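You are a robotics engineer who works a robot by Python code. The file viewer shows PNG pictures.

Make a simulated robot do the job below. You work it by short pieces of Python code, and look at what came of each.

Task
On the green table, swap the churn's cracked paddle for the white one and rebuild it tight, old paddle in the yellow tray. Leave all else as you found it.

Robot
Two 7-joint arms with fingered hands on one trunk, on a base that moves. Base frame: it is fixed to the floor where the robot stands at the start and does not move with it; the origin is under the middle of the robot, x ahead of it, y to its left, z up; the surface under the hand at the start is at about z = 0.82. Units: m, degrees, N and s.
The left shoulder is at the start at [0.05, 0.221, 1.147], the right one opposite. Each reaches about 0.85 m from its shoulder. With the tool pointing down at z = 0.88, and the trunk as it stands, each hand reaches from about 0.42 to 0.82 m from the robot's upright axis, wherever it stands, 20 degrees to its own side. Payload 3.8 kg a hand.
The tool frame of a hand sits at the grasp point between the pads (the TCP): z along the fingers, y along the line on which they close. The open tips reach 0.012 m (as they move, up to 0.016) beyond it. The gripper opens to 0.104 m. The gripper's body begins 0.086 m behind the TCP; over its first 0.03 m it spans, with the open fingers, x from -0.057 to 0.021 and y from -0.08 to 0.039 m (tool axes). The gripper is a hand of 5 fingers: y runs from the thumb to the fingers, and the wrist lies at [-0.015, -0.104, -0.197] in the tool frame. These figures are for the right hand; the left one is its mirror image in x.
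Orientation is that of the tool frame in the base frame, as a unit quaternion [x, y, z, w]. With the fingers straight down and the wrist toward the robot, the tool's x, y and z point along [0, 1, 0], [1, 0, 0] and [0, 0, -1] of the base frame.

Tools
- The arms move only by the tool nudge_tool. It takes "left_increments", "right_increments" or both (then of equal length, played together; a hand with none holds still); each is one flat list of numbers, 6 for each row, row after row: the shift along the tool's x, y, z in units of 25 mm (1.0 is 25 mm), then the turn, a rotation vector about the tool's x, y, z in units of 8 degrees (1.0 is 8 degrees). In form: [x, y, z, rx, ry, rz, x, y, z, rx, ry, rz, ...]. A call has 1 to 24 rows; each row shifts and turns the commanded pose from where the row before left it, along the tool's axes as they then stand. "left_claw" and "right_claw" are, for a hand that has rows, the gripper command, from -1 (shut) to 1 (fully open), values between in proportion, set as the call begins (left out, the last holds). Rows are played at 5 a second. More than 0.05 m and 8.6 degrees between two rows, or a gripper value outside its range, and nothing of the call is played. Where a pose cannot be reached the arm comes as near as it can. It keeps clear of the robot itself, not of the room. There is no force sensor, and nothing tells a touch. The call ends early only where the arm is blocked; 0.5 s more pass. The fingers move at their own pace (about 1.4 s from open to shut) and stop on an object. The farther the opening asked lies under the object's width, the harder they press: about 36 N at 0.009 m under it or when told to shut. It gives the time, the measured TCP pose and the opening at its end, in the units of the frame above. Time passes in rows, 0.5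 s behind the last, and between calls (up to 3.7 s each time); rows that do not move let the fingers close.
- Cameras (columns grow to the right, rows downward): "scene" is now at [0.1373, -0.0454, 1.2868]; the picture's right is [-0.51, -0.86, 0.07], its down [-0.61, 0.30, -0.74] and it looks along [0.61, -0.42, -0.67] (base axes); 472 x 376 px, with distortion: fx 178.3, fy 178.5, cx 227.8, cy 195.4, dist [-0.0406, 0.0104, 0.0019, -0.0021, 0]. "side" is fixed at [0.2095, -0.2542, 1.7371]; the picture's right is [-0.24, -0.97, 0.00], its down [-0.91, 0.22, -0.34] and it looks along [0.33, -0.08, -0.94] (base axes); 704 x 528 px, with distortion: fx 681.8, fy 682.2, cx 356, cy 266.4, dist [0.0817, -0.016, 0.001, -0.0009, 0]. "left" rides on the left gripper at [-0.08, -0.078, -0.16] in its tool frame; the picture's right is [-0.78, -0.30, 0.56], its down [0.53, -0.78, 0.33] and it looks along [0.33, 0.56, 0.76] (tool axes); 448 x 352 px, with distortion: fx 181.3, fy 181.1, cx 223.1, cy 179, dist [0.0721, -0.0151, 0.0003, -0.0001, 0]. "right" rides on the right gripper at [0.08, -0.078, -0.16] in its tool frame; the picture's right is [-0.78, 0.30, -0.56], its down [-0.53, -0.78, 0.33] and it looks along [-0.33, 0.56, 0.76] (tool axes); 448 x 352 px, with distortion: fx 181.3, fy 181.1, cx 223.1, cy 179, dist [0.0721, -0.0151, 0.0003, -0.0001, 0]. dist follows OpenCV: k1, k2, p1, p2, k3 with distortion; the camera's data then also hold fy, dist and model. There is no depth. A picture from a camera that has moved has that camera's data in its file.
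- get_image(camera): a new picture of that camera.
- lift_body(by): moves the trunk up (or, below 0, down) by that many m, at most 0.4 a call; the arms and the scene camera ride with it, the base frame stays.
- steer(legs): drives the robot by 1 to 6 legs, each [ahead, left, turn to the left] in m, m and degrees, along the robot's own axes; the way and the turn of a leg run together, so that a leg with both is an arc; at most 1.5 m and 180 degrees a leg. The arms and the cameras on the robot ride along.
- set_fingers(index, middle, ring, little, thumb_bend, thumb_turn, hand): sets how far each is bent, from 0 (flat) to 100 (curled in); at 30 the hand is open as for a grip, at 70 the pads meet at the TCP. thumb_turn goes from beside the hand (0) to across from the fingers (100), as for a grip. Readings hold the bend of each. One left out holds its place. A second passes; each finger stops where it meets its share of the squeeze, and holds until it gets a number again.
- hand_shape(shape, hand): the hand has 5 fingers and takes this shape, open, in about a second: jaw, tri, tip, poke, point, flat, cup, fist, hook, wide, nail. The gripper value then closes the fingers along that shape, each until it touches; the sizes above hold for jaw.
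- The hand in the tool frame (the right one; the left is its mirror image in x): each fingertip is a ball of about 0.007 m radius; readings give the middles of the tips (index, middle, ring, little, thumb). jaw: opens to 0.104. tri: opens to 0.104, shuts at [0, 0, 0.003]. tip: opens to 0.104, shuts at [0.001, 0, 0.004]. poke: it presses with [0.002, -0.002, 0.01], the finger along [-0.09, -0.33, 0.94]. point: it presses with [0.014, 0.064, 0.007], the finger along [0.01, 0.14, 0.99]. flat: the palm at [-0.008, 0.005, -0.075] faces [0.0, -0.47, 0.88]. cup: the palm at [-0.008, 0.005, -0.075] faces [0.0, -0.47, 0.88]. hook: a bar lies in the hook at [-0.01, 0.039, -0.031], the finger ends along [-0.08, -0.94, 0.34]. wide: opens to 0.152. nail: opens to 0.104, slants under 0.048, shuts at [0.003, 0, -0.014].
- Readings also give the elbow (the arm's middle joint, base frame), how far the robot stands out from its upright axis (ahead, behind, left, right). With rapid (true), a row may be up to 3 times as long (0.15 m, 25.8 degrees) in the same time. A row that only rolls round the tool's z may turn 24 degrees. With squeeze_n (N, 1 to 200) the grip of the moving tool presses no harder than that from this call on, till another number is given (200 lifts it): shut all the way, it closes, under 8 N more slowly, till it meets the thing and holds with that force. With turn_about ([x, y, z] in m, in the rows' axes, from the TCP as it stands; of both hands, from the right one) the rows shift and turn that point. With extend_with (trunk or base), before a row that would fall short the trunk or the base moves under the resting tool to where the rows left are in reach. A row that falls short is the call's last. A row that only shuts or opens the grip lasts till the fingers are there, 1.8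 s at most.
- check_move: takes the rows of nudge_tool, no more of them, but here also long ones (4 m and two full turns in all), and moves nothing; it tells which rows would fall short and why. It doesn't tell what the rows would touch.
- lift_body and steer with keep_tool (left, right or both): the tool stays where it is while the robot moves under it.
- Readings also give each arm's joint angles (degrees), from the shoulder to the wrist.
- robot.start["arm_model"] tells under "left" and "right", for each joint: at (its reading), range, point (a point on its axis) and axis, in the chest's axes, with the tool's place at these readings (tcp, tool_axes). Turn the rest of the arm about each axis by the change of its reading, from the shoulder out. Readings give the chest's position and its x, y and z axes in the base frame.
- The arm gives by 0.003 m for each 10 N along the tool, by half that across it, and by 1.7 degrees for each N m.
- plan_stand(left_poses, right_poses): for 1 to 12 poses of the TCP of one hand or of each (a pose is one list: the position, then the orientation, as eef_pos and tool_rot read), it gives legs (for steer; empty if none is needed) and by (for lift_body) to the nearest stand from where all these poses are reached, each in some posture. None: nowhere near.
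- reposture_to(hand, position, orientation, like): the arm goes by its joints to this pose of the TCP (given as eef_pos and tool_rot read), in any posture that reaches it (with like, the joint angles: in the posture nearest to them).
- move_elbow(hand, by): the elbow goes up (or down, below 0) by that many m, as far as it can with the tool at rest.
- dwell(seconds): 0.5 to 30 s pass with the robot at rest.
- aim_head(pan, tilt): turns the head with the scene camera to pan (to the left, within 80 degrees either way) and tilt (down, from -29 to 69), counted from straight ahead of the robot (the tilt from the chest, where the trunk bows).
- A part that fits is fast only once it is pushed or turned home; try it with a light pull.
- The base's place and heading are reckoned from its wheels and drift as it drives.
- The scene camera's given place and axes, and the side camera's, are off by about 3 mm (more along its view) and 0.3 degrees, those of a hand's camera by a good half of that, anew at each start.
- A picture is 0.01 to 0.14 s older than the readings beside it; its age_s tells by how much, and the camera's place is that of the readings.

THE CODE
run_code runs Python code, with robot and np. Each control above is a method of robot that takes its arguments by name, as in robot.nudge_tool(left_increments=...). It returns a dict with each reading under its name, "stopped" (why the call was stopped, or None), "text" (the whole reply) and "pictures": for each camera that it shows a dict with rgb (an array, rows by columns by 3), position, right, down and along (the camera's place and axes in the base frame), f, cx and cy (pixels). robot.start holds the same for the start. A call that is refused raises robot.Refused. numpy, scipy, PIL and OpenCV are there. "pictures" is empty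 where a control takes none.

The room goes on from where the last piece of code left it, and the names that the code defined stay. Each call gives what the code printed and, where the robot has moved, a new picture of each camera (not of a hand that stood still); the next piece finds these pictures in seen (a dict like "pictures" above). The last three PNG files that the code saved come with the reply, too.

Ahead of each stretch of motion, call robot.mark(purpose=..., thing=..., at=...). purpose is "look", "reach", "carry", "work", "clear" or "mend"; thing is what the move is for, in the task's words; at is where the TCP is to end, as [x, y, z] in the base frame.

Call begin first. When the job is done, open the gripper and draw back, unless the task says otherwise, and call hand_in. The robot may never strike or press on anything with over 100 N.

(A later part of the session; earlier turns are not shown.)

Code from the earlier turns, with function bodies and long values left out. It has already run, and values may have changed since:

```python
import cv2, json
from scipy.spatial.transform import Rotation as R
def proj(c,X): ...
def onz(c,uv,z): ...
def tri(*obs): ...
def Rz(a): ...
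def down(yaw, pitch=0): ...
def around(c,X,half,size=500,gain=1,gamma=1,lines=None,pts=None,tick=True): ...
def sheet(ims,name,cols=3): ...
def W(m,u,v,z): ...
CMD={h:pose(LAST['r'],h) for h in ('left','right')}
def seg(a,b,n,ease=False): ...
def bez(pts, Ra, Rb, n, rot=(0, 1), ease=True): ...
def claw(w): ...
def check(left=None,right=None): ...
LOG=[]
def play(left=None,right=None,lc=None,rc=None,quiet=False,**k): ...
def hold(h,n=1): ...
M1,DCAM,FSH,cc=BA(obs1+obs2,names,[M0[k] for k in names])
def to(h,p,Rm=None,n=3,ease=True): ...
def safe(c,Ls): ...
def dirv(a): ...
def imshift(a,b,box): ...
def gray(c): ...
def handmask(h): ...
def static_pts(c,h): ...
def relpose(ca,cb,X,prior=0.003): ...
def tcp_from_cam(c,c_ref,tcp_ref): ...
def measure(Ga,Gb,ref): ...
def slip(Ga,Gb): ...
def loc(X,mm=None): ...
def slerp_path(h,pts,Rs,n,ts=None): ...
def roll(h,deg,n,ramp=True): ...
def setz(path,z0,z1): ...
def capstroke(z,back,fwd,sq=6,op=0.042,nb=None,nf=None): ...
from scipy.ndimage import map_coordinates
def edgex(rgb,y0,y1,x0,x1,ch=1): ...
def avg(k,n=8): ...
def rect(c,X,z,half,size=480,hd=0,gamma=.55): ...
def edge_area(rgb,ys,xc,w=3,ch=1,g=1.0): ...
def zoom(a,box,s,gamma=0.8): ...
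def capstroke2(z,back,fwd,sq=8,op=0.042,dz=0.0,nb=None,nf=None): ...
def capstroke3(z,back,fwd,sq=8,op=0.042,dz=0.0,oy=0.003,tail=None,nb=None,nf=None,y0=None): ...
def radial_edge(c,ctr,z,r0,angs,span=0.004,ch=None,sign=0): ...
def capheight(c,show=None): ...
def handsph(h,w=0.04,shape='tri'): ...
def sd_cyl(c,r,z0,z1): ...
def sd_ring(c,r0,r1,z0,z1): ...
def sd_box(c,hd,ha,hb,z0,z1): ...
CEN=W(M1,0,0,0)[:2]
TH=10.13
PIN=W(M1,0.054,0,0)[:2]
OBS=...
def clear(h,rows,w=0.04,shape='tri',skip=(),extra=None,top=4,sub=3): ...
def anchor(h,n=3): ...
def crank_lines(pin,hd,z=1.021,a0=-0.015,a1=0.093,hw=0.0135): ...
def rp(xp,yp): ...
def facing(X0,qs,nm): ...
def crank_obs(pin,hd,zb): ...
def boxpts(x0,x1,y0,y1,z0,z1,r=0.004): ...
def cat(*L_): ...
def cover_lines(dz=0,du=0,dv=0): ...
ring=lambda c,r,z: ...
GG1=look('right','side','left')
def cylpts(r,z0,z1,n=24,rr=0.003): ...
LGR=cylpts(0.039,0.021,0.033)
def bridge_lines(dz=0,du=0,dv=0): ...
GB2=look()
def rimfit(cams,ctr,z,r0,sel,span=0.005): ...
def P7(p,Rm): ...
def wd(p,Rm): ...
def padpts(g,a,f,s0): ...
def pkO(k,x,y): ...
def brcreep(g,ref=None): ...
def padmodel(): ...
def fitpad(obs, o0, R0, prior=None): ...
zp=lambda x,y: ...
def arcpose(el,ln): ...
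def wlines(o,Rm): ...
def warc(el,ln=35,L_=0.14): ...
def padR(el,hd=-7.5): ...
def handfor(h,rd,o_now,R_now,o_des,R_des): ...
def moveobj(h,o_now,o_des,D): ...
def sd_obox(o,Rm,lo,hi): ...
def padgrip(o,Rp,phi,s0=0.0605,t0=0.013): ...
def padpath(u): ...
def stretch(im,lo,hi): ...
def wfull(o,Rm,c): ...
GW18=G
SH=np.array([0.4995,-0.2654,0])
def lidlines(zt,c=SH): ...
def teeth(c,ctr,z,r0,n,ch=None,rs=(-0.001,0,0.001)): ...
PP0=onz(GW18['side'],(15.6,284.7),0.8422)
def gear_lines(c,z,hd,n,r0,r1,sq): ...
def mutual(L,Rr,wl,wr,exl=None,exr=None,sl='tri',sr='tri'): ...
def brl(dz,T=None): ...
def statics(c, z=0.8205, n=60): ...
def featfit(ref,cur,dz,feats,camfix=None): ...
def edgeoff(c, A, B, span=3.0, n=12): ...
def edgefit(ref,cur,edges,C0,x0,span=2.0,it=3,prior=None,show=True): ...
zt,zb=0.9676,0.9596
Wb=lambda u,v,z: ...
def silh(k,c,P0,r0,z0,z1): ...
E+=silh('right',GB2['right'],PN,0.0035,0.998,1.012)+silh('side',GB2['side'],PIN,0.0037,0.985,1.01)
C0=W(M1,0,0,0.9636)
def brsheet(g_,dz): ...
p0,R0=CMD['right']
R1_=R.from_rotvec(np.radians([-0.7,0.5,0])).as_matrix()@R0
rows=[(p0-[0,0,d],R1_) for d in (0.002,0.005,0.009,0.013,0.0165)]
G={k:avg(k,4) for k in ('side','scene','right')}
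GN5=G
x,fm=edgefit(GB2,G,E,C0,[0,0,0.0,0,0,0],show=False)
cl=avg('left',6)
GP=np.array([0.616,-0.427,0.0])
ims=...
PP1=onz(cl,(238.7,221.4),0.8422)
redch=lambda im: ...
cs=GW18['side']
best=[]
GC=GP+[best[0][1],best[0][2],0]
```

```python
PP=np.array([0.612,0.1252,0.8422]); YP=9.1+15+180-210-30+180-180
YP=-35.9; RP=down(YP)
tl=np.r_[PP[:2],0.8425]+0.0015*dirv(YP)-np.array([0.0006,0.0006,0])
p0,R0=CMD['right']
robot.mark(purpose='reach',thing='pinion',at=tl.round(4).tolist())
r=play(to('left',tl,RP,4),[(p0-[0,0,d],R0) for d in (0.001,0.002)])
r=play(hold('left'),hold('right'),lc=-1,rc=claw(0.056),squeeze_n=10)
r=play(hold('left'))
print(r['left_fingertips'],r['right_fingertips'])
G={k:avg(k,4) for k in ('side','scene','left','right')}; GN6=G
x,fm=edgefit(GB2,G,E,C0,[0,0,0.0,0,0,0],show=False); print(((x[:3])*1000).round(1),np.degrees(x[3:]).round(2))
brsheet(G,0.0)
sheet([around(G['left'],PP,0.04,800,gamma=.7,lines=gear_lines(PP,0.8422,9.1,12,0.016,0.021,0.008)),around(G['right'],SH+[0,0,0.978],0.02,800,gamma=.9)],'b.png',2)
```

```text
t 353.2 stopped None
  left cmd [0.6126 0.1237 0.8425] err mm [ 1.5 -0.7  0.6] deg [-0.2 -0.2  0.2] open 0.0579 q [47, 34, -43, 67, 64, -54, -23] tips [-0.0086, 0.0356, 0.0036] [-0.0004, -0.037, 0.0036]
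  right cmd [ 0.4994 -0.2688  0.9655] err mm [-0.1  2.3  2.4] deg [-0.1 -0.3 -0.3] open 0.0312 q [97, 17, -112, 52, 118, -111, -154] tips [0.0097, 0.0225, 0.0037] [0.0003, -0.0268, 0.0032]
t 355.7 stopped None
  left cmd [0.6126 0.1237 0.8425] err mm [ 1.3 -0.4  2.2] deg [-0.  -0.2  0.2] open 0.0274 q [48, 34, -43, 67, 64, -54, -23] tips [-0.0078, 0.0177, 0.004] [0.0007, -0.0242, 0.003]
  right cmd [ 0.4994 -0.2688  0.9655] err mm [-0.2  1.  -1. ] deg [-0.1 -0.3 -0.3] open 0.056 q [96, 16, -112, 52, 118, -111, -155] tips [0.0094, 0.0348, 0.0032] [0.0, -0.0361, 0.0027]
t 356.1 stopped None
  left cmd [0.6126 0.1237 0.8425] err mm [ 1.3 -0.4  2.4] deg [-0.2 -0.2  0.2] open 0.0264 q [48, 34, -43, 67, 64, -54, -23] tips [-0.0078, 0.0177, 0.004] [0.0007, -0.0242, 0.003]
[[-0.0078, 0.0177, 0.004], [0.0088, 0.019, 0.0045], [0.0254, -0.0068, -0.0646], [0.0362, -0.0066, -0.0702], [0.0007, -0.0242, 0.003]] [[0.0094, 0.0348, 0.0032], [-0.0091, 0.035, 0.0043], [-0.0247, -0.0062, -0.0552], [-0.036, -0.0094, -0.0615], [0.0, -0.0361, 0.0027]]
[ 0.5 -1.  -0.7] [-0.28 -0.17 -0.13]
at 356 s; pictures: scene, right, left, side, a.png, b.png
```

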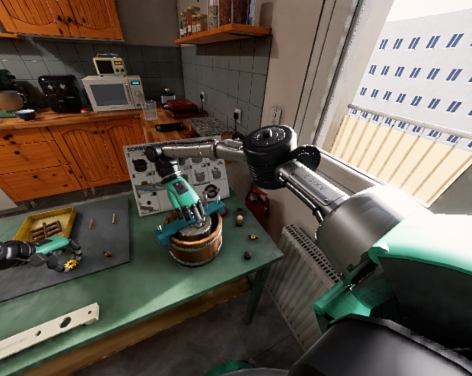

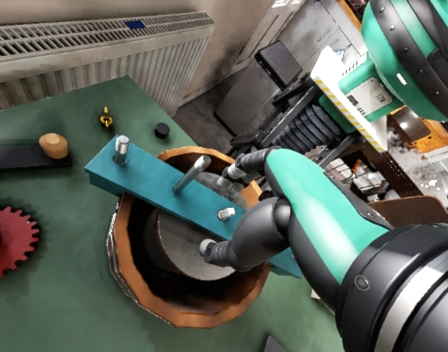

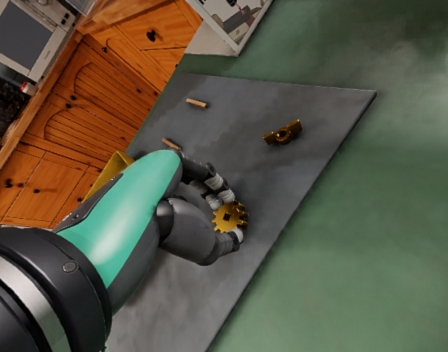

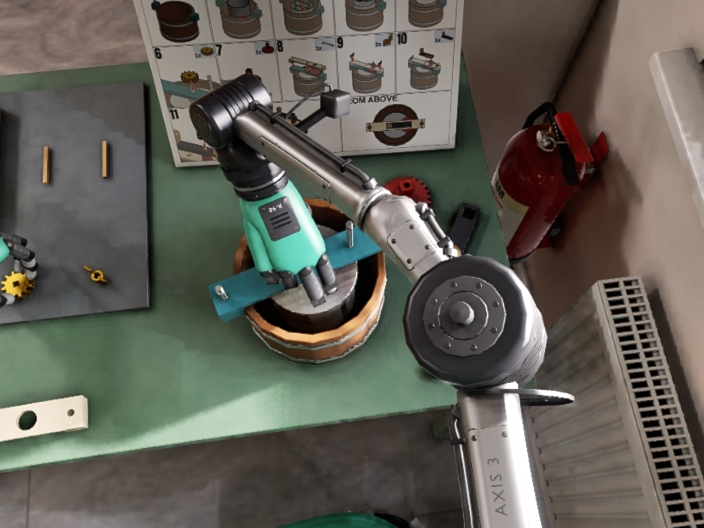

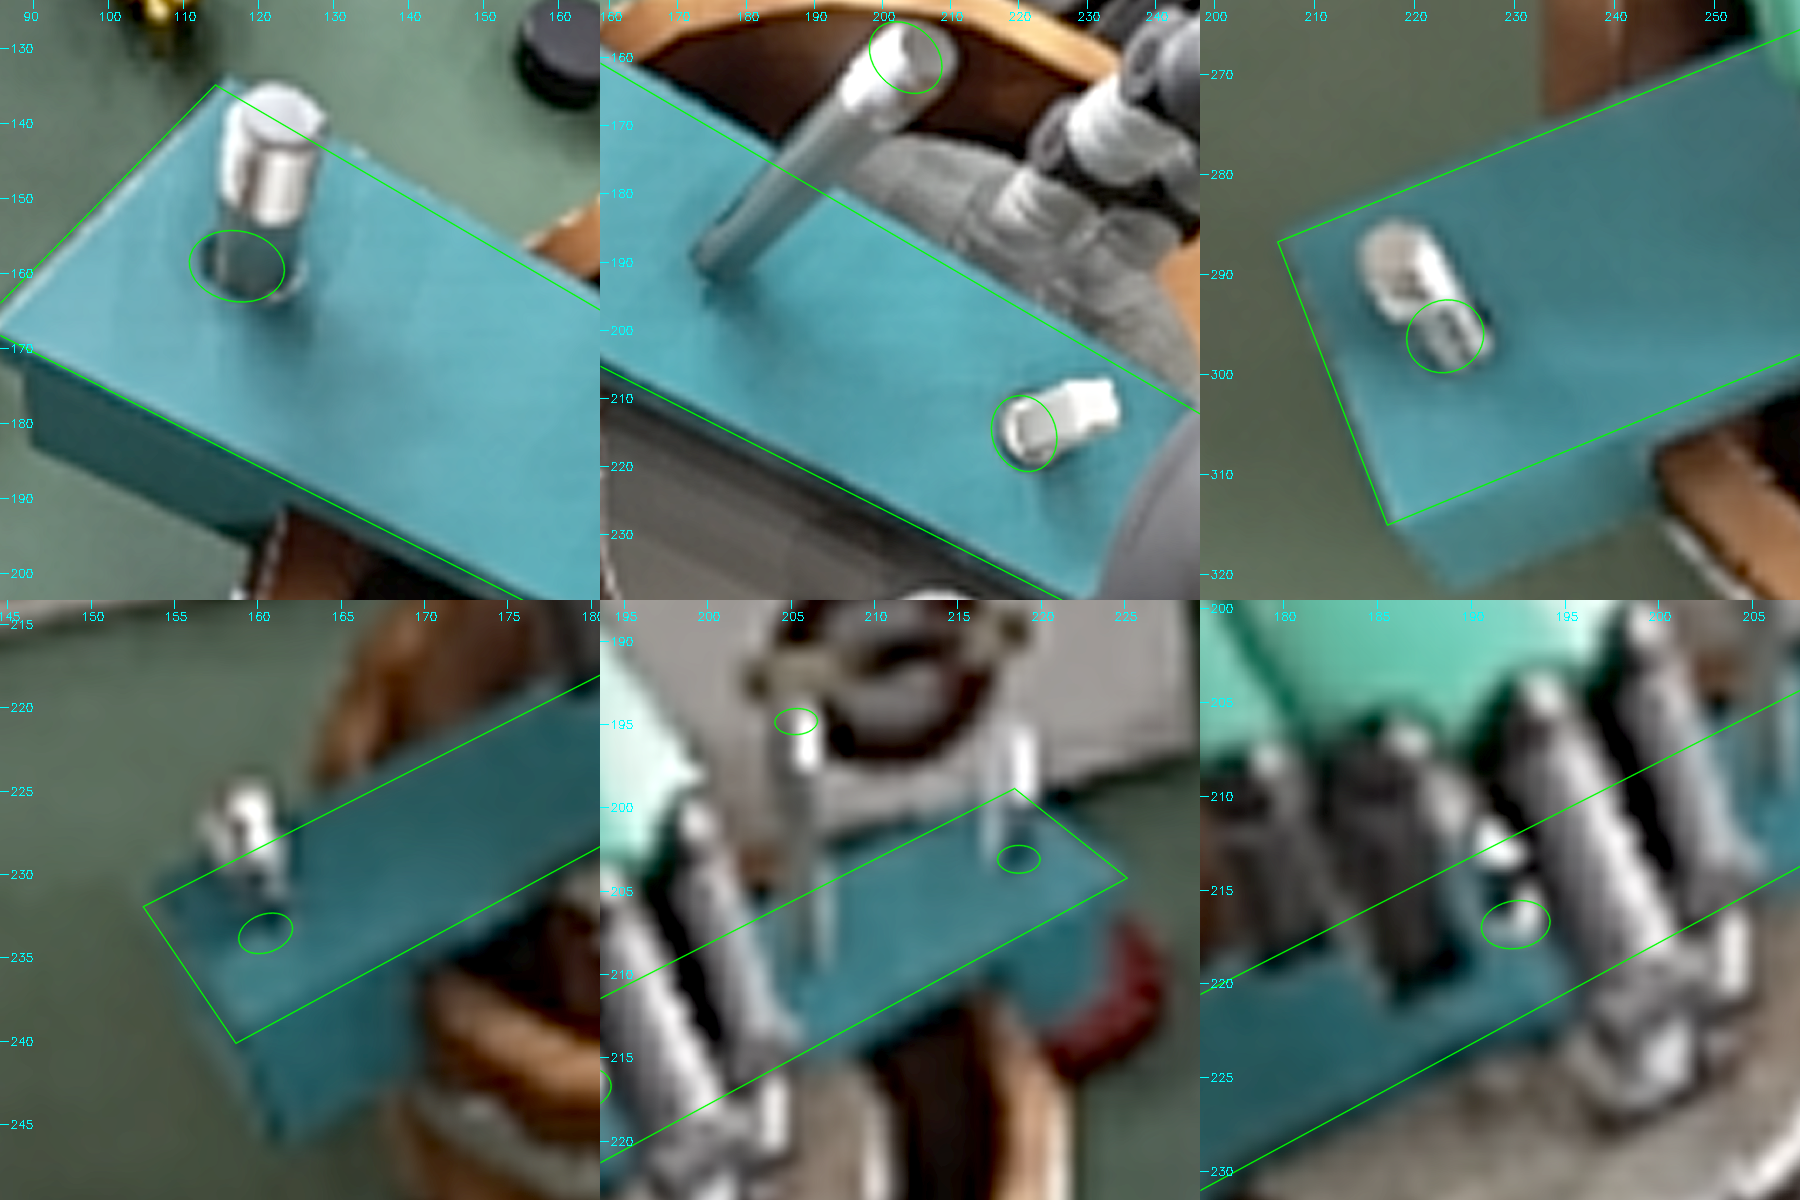

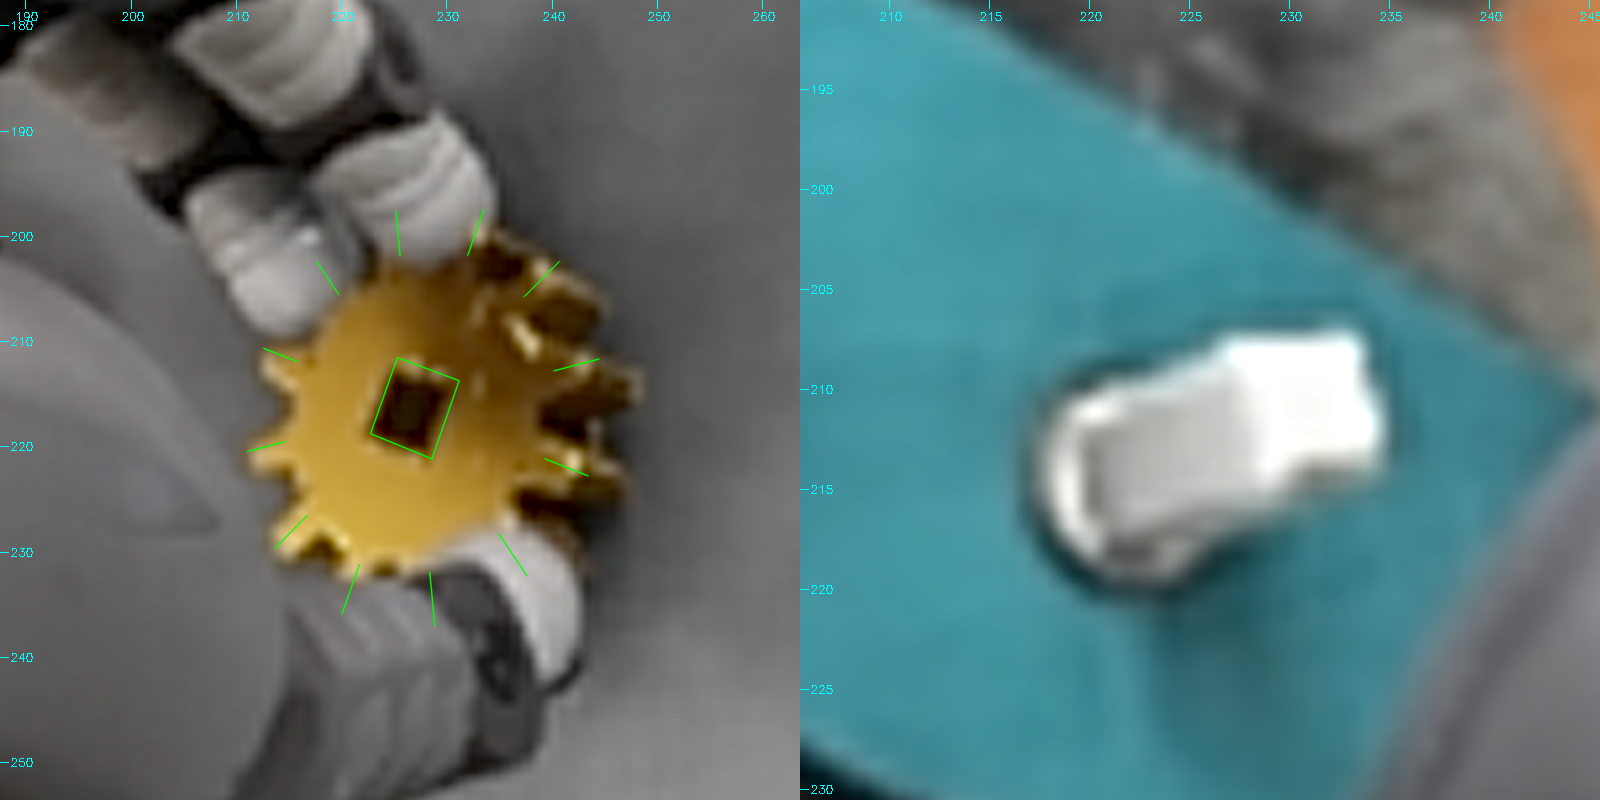

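```python
def sq_lines(c,hd,z0=0.9700,z1=0.9865,a=0.0068):
    C_=[np.r_[c[:2],0]+a/np.sqrt(2)*dirv(hd+45+90*k) for k in range(5)]
    return [np.array([q+[0,0,z1] for q in C_])]+[np.array([q+[0,0,z0],q+[0,0,z1]]) for q in C_[:4]]
cr=G['right']; SQ=onz(cr,(231.3,210.6),0.9865); print(SQ)
sheet([around(cr,SH+[0,0,0.978],0.014,600,gamma=1.6,lines=sq_lines(SQ,h_)) for h_ in (33,41.5,50)],'a.png',3)
OBS['bridge']=sd_box(CEN,TH-90,0.122,0.019,0.9596,0.9676); OBS['pin']=sd_cyl(PIN,0.0042,0.9676,1.031); OBS.pop('pinP',None)
pr,Rr0=CMD['right']; YG=62; RG=down(YG); GC=np.array([0.616,-0.4263,0]); tr=GC+[0,0,0.895]
Rr=[(pr+[0,0,0.008],Rr0),(pr+[0,0,0.03],Rr0)]+bez([pr+[0,0,0.03],pr+[0,0,0.13],[0.56,-0.38,1.13],[tr[0],tr[1],1.02],tr],Rr0,RG,19,rot=(0.1,0.85),ease=False)
Rr=Rr[:-3]+seg(Rr[-4],Rr[-1],4,ease=True)
pl=CMD['left'][0]; DY=41.5-9.1; RP2=down(YP+DY); offP=Rz(DY)@(pl-PP)
tl=SH+[0,0,0.9865+0.0127+0.008]+offP
Lr=hold('left',2)+bez([pl,pl+[0,0,0.15],[0.56,-0.02,1.10],[tl[0],tl[1]+0.03,1.09],tl],RP,RP2,20,rot=(0.2,0.85))
LPN=cylpts(0.021,0.0,0.0127)
check(Lr,Rr); clear('left',Lr[3:],0.03,'tri',extra=LPN); clear('right',Rr,0.056,'tri',top=6); mutual(Lr,Rr,0.03,0.056,LPN,None)
```

```text
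[ 0.5003812  -0.26495309  0.9865    ]
{'left_increments': (22, np.float64(37.8), np.float64(2.5)), 'right_increments': (22, np.float64(23.4), np.float64(9.0))}
every row is in reach
left fingertips at the last pose, as now bent (base frame): [[0.52, -0.275, 1.005], [0.522, -0.258, 1.005], [0.497, -0.241, 1.073], [0.497, -0.23, 1.079], [0.478, -0.265, 1.006]]
right fingertips at the last pose, as now bent (base frame): [[0.624, -0.39, 0.892], [0.64, -0.399, 0.892], [0.634, -0.443, 0.951], [0.643, -0.45, 0.958], [0.599, -0.457, 0.893]]
left clear: [('shaft', 9, 'LOAD', 18.0), ('bridge', 27, 'LOAD', 18.0), ('pin', 28, 'LOAD', 18.0), ('mat', 38, 'LOAD', 0.0)]
right clear: [('bridge', 6, 'thumb', 0.0), ('lid', 16, 'thumb', 0.0), ('boss', 17, 'thumb', 0.0), ('hubP', 20, 'thumb', 21.0), ('shaft', 21, 'thumb', 0.0), ('can', 22, 'finger', 0.0)]
mutual mm [285, 292, 294, 296, 294, 291, 281, 269, 259, 249, 240, 229, 206, 184, 166, 153, 147, 138, 126, 125, 129, 131]
at 356 s; pictures: scene, side, a.png
```

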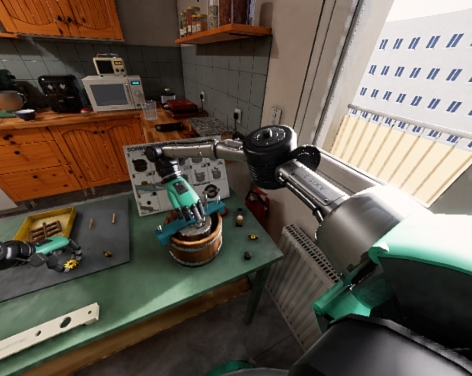

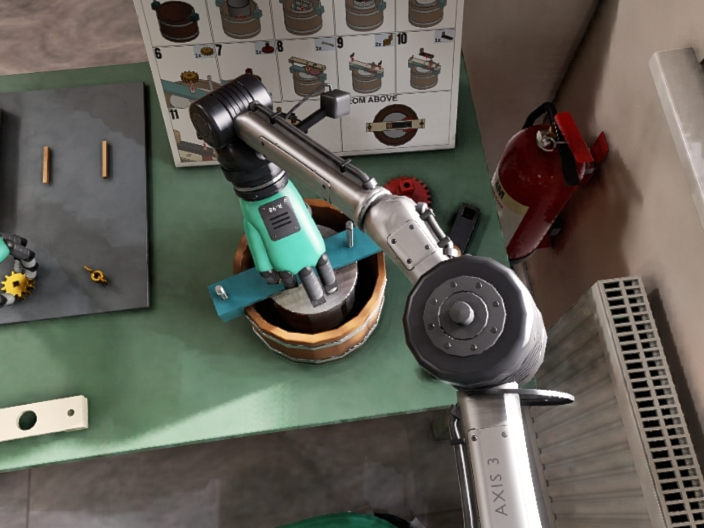

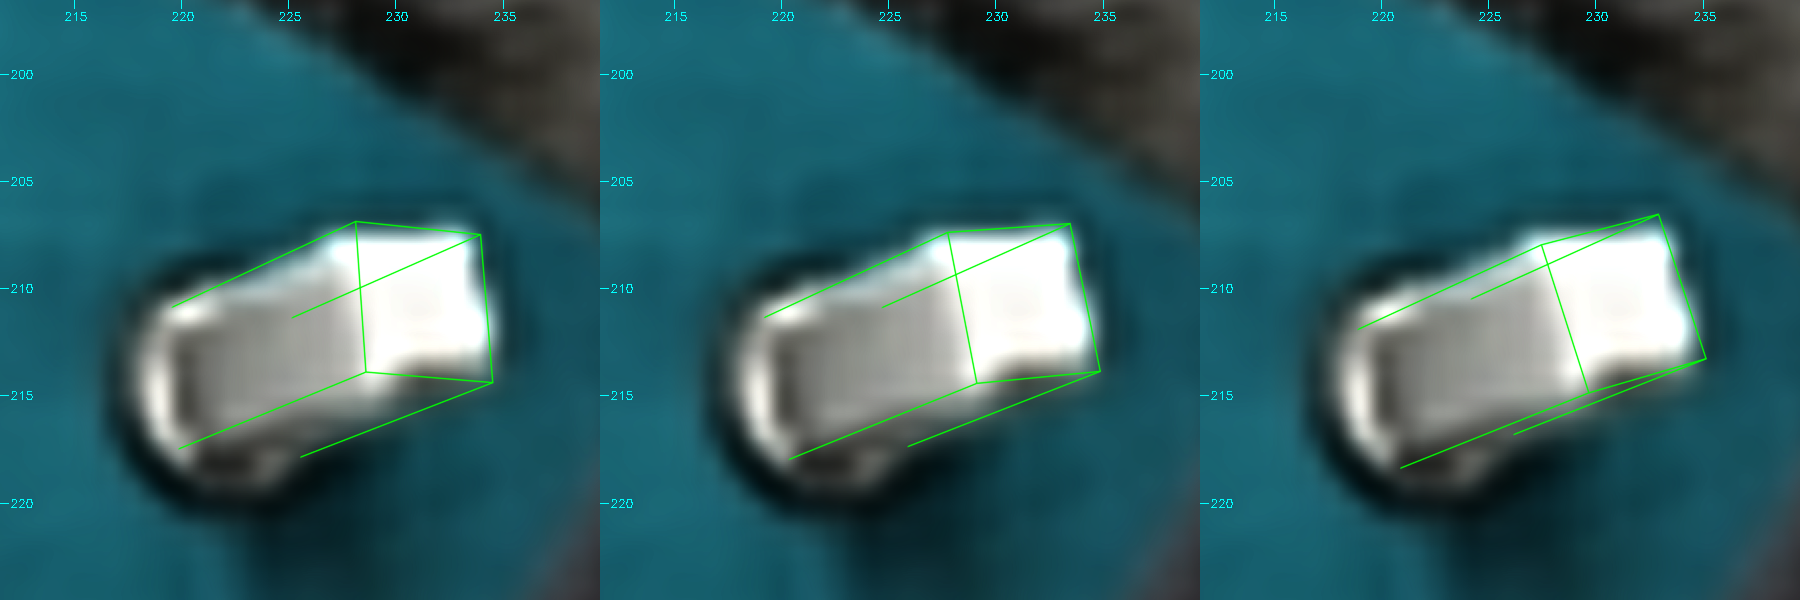

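```python
Rr=[(pr+[0,0,0.008],Rr0),(pr+[0,0,0.03],Rr0)]+bez([pr+[0,0,0.03],pr+[0,0,0.13],[0.56,-0.38,1.13],[tr[0],tr[1],1.02],tr],Rr0,RG,19,rot=(0.05,0.89),ease=False)
Rr=Rr[:-3]+seg(Rr[-4],Rr[-1],4,ease=True)
DY=42.3-9.1; RP2=down(YP+DY); offP=Rz(DY)@(pl-PP); SH=np.array([0.5002,-0.2655,0])
tl=SH+[0,0,0.9865+0.0127+0.035]+offP
Lr=hold('left',2)+bez([pl,pl+[0,0,0.15],[0.56,-0.02,1.10],[tl[0],tl[1]+0.05,1.09],tl],RP,RP2,20,rot=(0.2,0.85))
check(Lr,Rr); clear('right',Rr,0.056,'tri',top=6,skip=('bridge','lid','boss'))
robot.mark(purpose='carry',thing='pinion',at=(SH+[0,0,0.9807]+offP).round(4).tolist())
r=play(Lr,Rr)
G={k:avg(k,6) for k in ('side','scene','left','right')}; GN7=G
zt_=0.9865+0.0127+0.035
Ls=gear_lines(SH,zt_,42.3,12,0.016,0.021,0.008)+sq_lines(SH,42.3)
sheet([around(G['left'],SH+[0,0,1.01],0.04,950,gamma=.8,lines=Ls),around(G['left'],SH+[0,0,1.01],0.04,950,gamma=.8),around(G['scene'],SH+[0,0,1.01],0.05,950,gamma=.8,lines=Ls),around(G['right'],GC+[0,0,0.85],0.05,950,gamma=.6,lines=gear_lines(GC,0.833,7.3,24,0.034,0.039,0.0001)+gear_lines(GC,0.872,-0.2,1,0,0.0001,0.017))],'a.png',2)
```

```text
{'left_increments': (22, np.float64(37.0), np.float64(2.6)), 'right_increments': (22, np.float64(23.4), np.float64(8.0))}
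every row is in reach
left fingertips at the last pose, as now bent (base frame): [[0.52, -0.275, 1.032], [0.522, -0.258, 1.032], [0.498, -0.241, 1.1], [0.497, -0.23, 1.106], [0.479, -0.265, 1.033]]
right fingertips at the last pose, as now bent (base frame): [[0.624, -0.39, 0.892], [0.64, -0.399, 0.892], [0.634, -0.443, 0.951], [0.643, -0.45, 0.958], [0.598, -0.457, 0.893]]
right clear: [('hubP', 20, 'thumb', 21.0), ('shaft', 21, 'thumb', 0.0), ('can', 22, 'finger', 0.0), ('pin', 34, 'thumb', 4.3), ('tub', 41, 'finger', 0.0), ('gearP', 50, 'finger', 21.0)]
t 361.1 stopped None
  left cmd [ 0.5015 -0.2664  1.0345] err mm [ 0.6 -0.5  2.6] deg [ 0.1 -0.1 -0.1] open 0.0273 q [80, -6, -74, 76, 36, -92, 71] tips [-0.0078, 0.0177, 0.004] [0.0007, -0.0242, 0.003]
  right cmd [ 0.616  -0.4263  0.895 ] err mm [-0.5  0.6  1.2] deg [-0.1 -0.2 -0. ] open 0.056 q [86, 40, -106, 39, 142, -60, -81] tips [0.0094, 0.0348, 0.0032] [0.0, -0.0361, 0.0027]
at 361 s; pictures: scene, right, left, side, a.png
```

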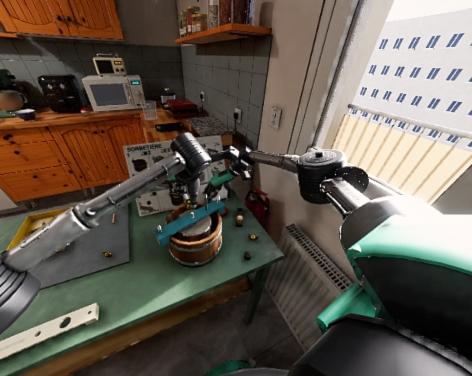

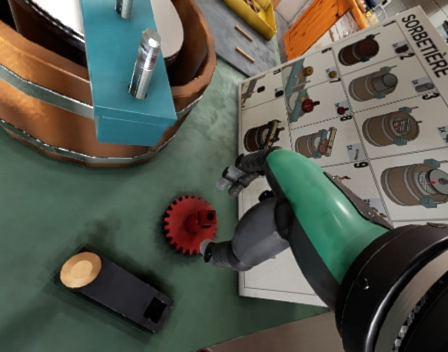

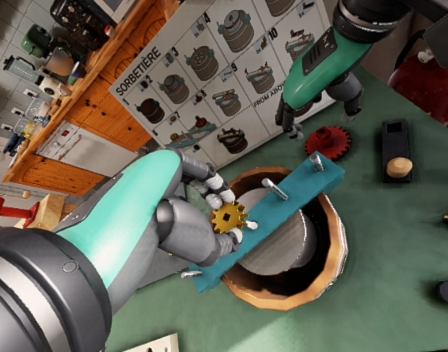

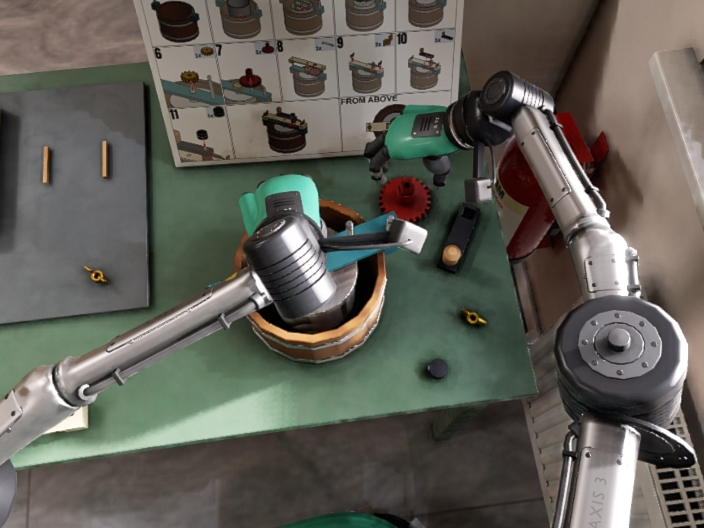

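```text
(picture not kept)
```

```python
p0,R0=CMD['left']; p0=p0+[0.00055,-0.0004,0]
rows=[(p0-[0,0,d],R0) for d in (0.006,0.017,0.027,0.033,0.036,0.039,0.042)]
r=play(rows)
G={k:avg(k,4) for k in ('scene','left','right')}; GN8=G
zt_=0.9865+0.0127-0.007
Ls=gear_lines(SH,zt_,42.3,12,0.016,0.021,0.008)
sheet([around(G['left'],SH+[0,0,0.99],0.035,900,gamma=.8,lines=Ls),around(G['scene'],SH+[0,0,0.985],0.04,900,gamma=.8,lines=Ls)],'a.png',2)
print(imshift(GN7['left']['rgb'],G['left']['rgb'],(218,208,236,226)))
```

```text
t 362.7 stopped None
  left cmd [ 0.5021 -0.2668  0.9925] err mm [ 3.1 -0.4  6.8] deg [-0.2 -0.2 -0.1] open 0.0276 q [84, -5, -86, 75, 44, -84, 78] tips [-0.008, 0.0164, 0.0038] [0.0007, -0.0242, 0.003]
(array([-0.88, -0.22], dtype=float32), 0.974)
at 363 s; pictures: scene, left, side, a.png
```

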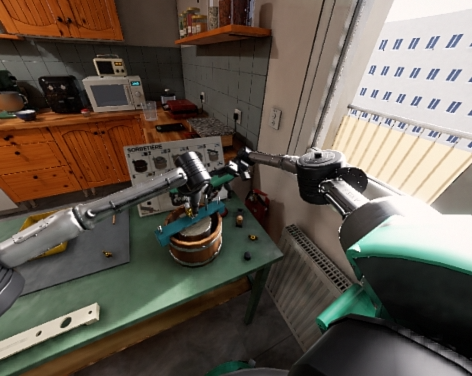

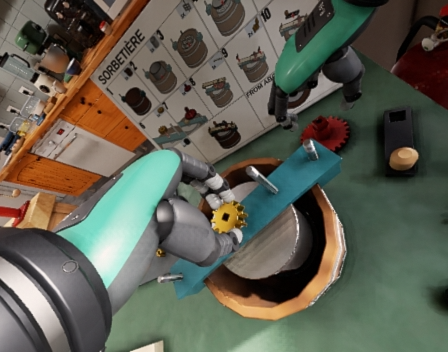

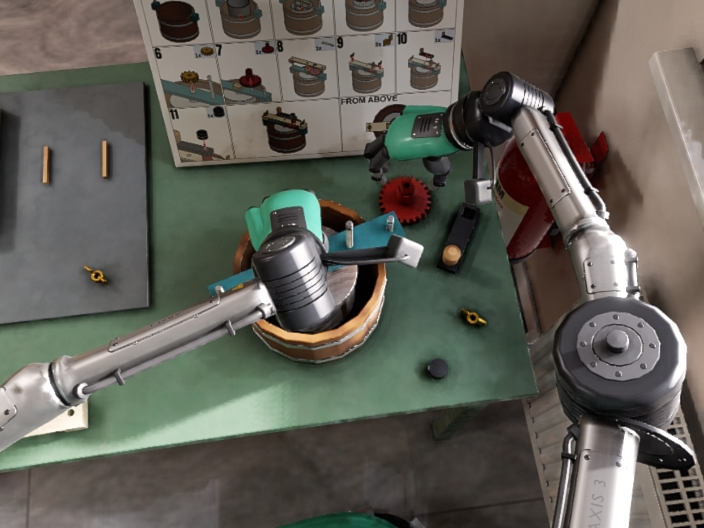

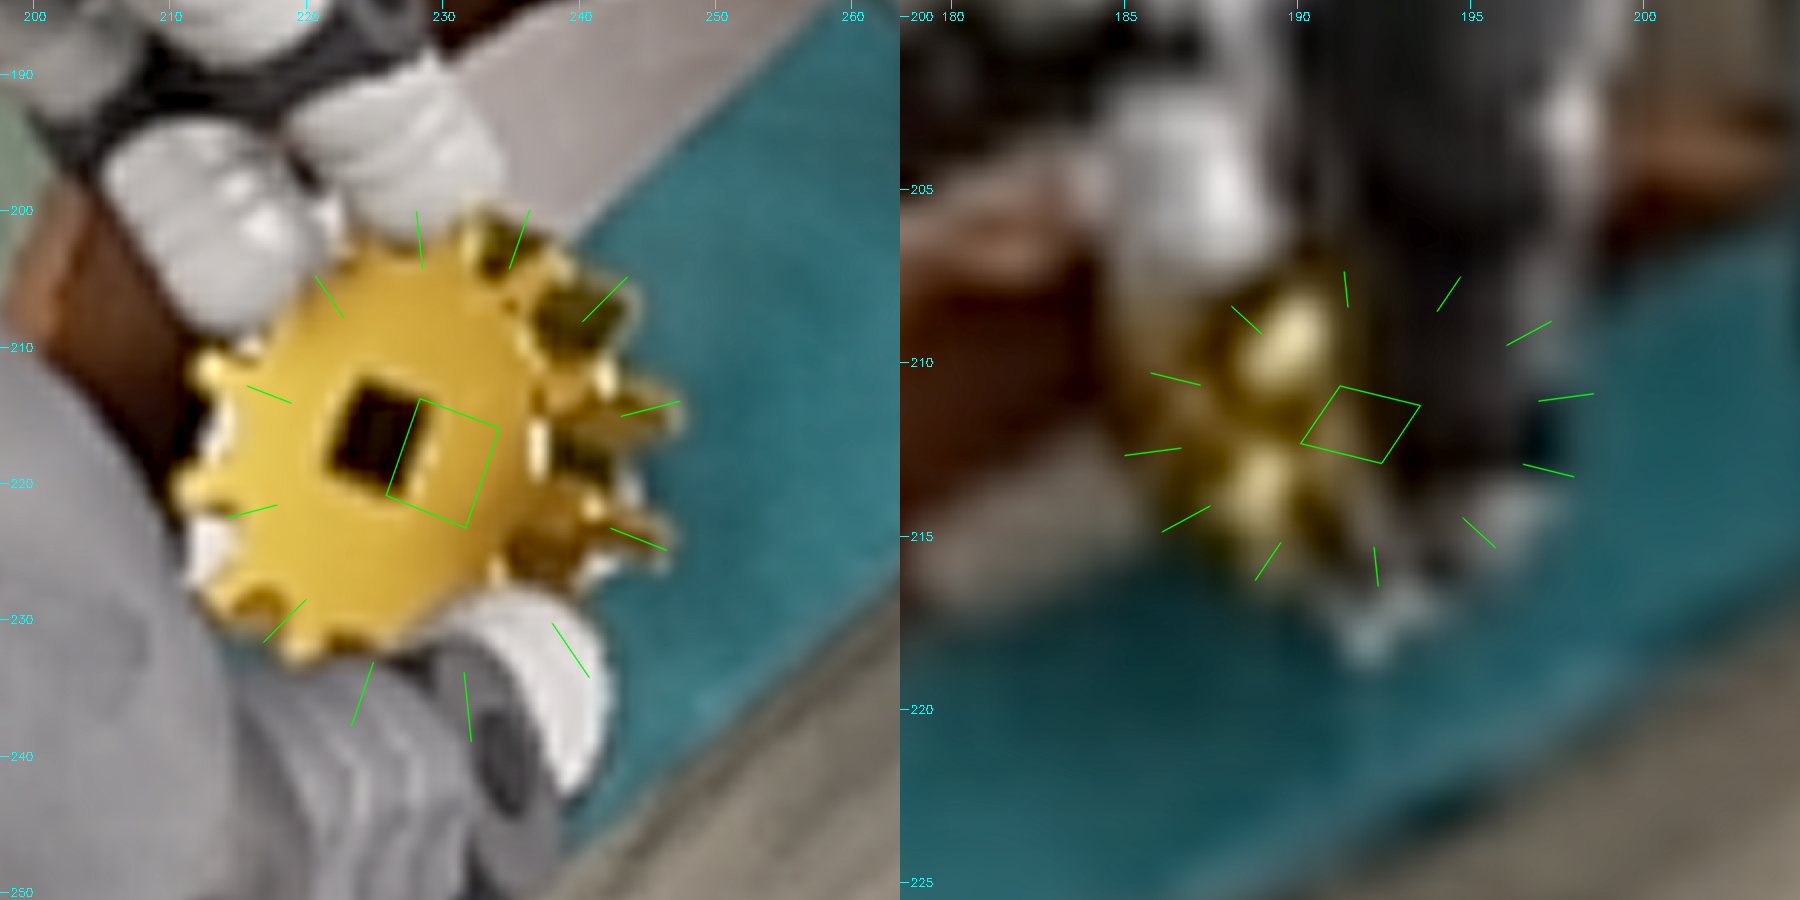

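```python
ca=GN7['left']; cb=avg('left',8)
def corners(c,zs,box,n=80,mask=None):
    g_=gray(c); m=np.zeros_like(g_); m[box[1]:box[3],box[0]:box[2]]=255
    if mask is not None: m[mask]=0
    P_=cv2.goodFeaturesToTrack(g_,n,0.02,5,mask=m).reshape(-1,2); return P_
ims=[]
for c in (ca,cb):
    Ls=brl(0)+[ring(W(M1,u,0,0),0.0035,1.0006) for u in(-0.108,0.108)]+[ring(SH,0.0585,0.9465),ring(SH,0.0048,0.970)]+sq_lines(SH,42.3)
    ims.append(around(c,W(M1,0.03,0,0.975),0.11,950,gamma=.8,lines=Ls))
sheet(ims,'a.png',2)
print(onz(cb,(225.3,216.7),0.9992),onz(ca,(247.3,223.2),0.9865),onz(ca,(253.2,225),0.970))
```

```text
[ 0.50139636 -0.26450961  0.9992    ] [ 0.49911247 -0.26606482  0.9865    ] [ 0.4991468 -0.2662841  0.97     ]
at 363 s; pictures: a.png
```

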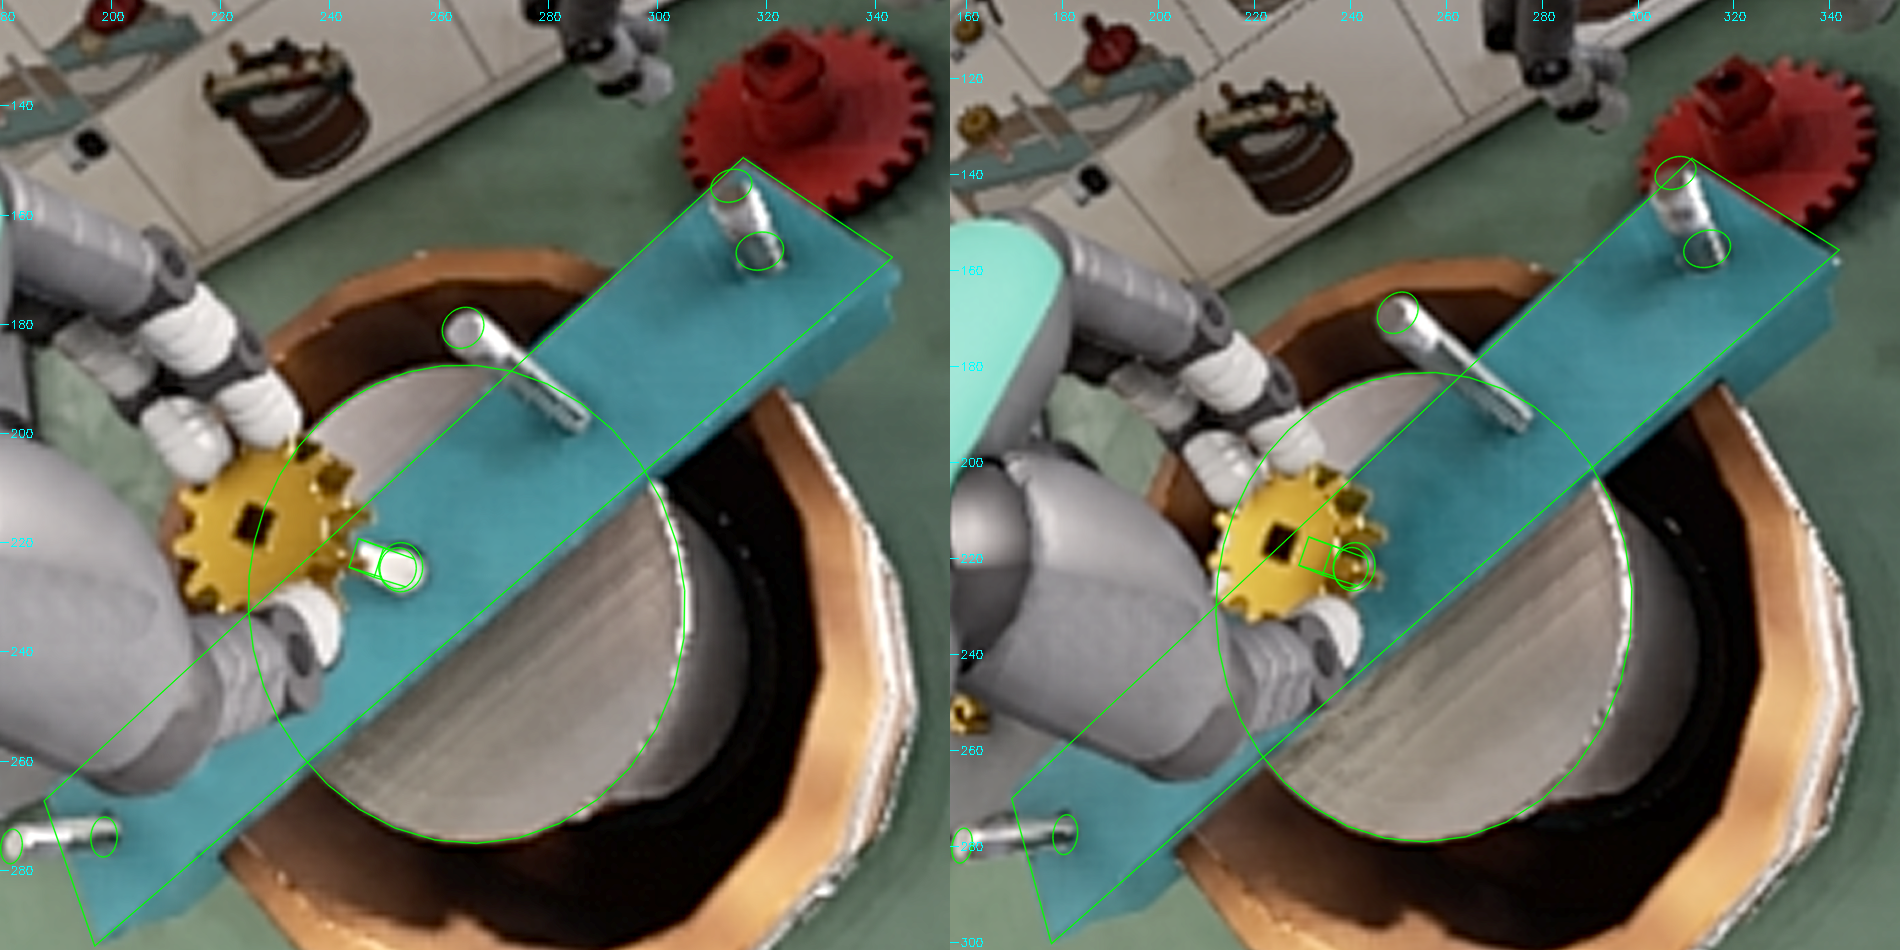

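```python
def arc(k,c,r0,z,a0,a1): return (k,np.r_[c[:2],z]+r0*dirv(a0),np.r_[c[:2],z]+r0*dirv(a1))
EL=[('left',Wb(0.10,0.0185,zt),Wb(0.08,0.0185,zt)),('left',Wb(0.04,0.0185,zt),Wb(0.025,0.0185,zt)),('left',Wb(0.121,-0.014,zt),Wb(0.121,-0.002,zt)),
('left',Wb(0.075,-0.0185,zb),Wb(0.055,-0.0185,zb)),('left',Wb(0.04,-0.0185,zb),Wb(0.01,-0.0185,zb)),('left',Wb(0.0,-0.0185,zb),Wb(-0.04,-0.0185,zb)),('left',Wb(-0.122,-0.016,zt),Wb(-0.122,-0.006,zt)),('left',Wb(-0.122,0.006,zt),Wb(-0.122,0.016,zt))]
EL+=silh('left',ca,PIN,0.0035,0.975,0.995)+silh('left',ca,PIN,0.0037,1.0,1.02)+silh('left',ca,W(M1,0.108,0,0),0.0035,0.975,0.995)+silh('left',ca,W(M1,-0.108,0,0),0.0035,0.975,0.995)
EL+=[arc('left',SH,0.0585,0.9465,a,a+8) for a in (160,175,190,205,220)]
x,fm=edgefit({'left':ca},{'left':cb},EL,C0,np.zeros(6),prior=[.003]*3+[np.radians(.4)]*3); print((x[:3]*1000).round(1),np.degrees(x[3:]).round(2))
sq_a=onz(ca,(247.3,223.2),0.9865); sq_b=fm(sq_a); print(sq_b)
for zt_ in (0.9985,0.9992,1.0): print(zt_,((onz(cb,(225.3,216.7),zt_+sq_b[2]-0.9865)-sq_b)*1000).round(1))
sheet([around(cb,SH+[0,0,0.995],0.03,900,gamma=.8,lines=gear_lines(onz(cb,(225.3,216.7),0.9992),0.9992,42.3,12,0.016,0.021,0.008)+gear_lines(onz(cb,(225.3,216.7),0.9992),0.9865,42.3,12,0.016,0.021,0.008)),around(cb,SH+[0,0,0.995],0.03,900,gamma=.8)],'a.png',2)
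```

```text
bias [0.1, 0.3, 0.4, -2.3, -1.4, -1.2, 0.9, 2.5, 4.4, -1.4, 4.3, 0.4, -1.4, 0.3, 3.1, -2.9, 0.5, 0.5, 4.0, 2.5, 0.5]
res [-0.1, 0.0, -0.1, 0.3, 0.1, -0.4, -0.2, 1.4, -0.5, 0.4, -1.1, 0.2, 0.3, 0.1, -0.6, 0.3, 0.1, -0.1, -0.0, -0.4, 0.0]
[0.5 0.8 0.8] [0.18 0.12 0.13]
[ 0.49967986 -0.26534473  0.98729918]
0.9985 [ 1.7  0.8 12. ]
0.9992 [ 1.3  0.4 12.7]
1.0 [ 0.9  0.  13.5]
at 363 s; pictures: a.png
```

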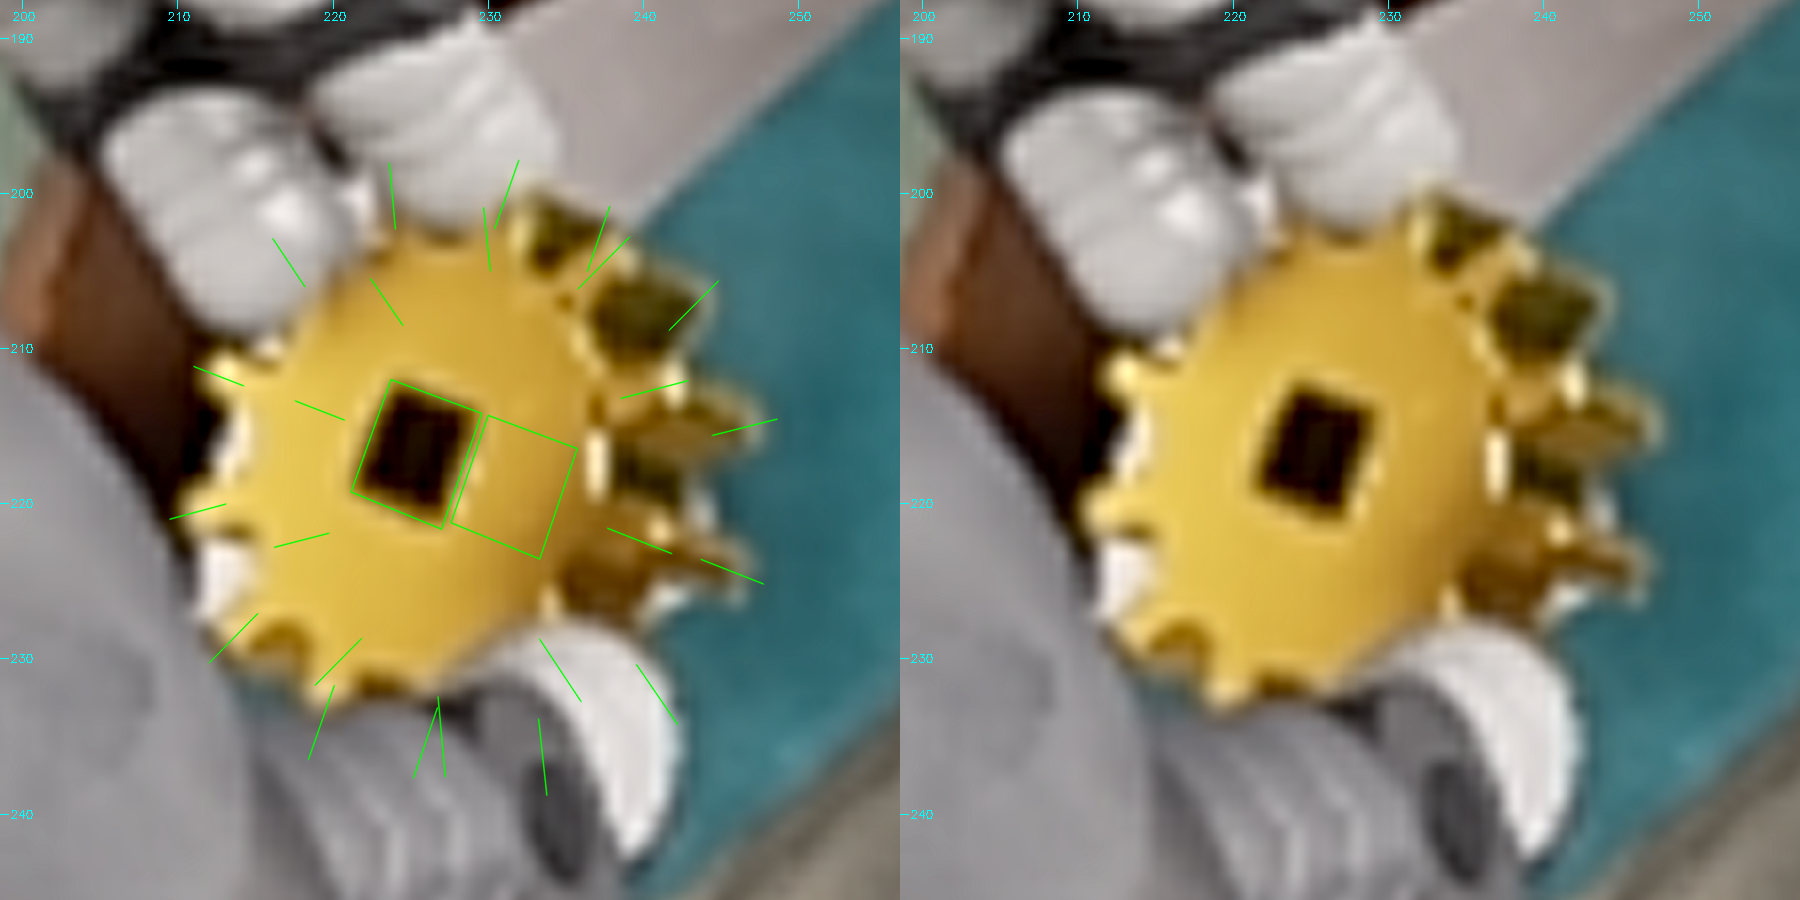

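```python
p0,R0=CMD['left']; q0=p0+[-0.0013,-0.0007,0]
robot.mark(purpose='work',thing='pinion',at=(q0-[0,0,0.012]).round(4).tolist())
rows=[(p0+[-0.0005,-0.0003,0.005],R0),(q0+[0,0,0.0055],R0),(q0+[0,0,0.003],Rz(2.5)@R0),(q0+[-0.0004,0,0.0015],Rz(-2.5)@R0),(q0+[0,0,0.0],R0)]
r=play(rows)
G={k:avg(k,4) for k in ('scene','left')}; GN9=G
sheet([around(G['left'],SH+[0,0,0.99],0.035,900,gamma=.8),around(G['scene'],SH+[0,0,0.985],0.04,900,gamma=.8)],'a.png',2)
print(imshift(GN7['left']['rgb'],G['left']['rgb'],(218,208,236,226)))
```

```text
t 364.1 stopped None
  left cmd [ 0.5008 -0.2675  0.9925] err mm [ 2.4 -1.2  2.5] deg [-0.2  0.  -0.1] open 0.0276 q [84, -5, -87, 75, 44, -84, 79] tips [-0.008, 0.0164, 0.0038] [0.0007, -0.0242, 0.003]
(array([-0.69, -0.01], dtype=float32), 0.98)
at 364 s; pictures: scene, left, side, a.png
```

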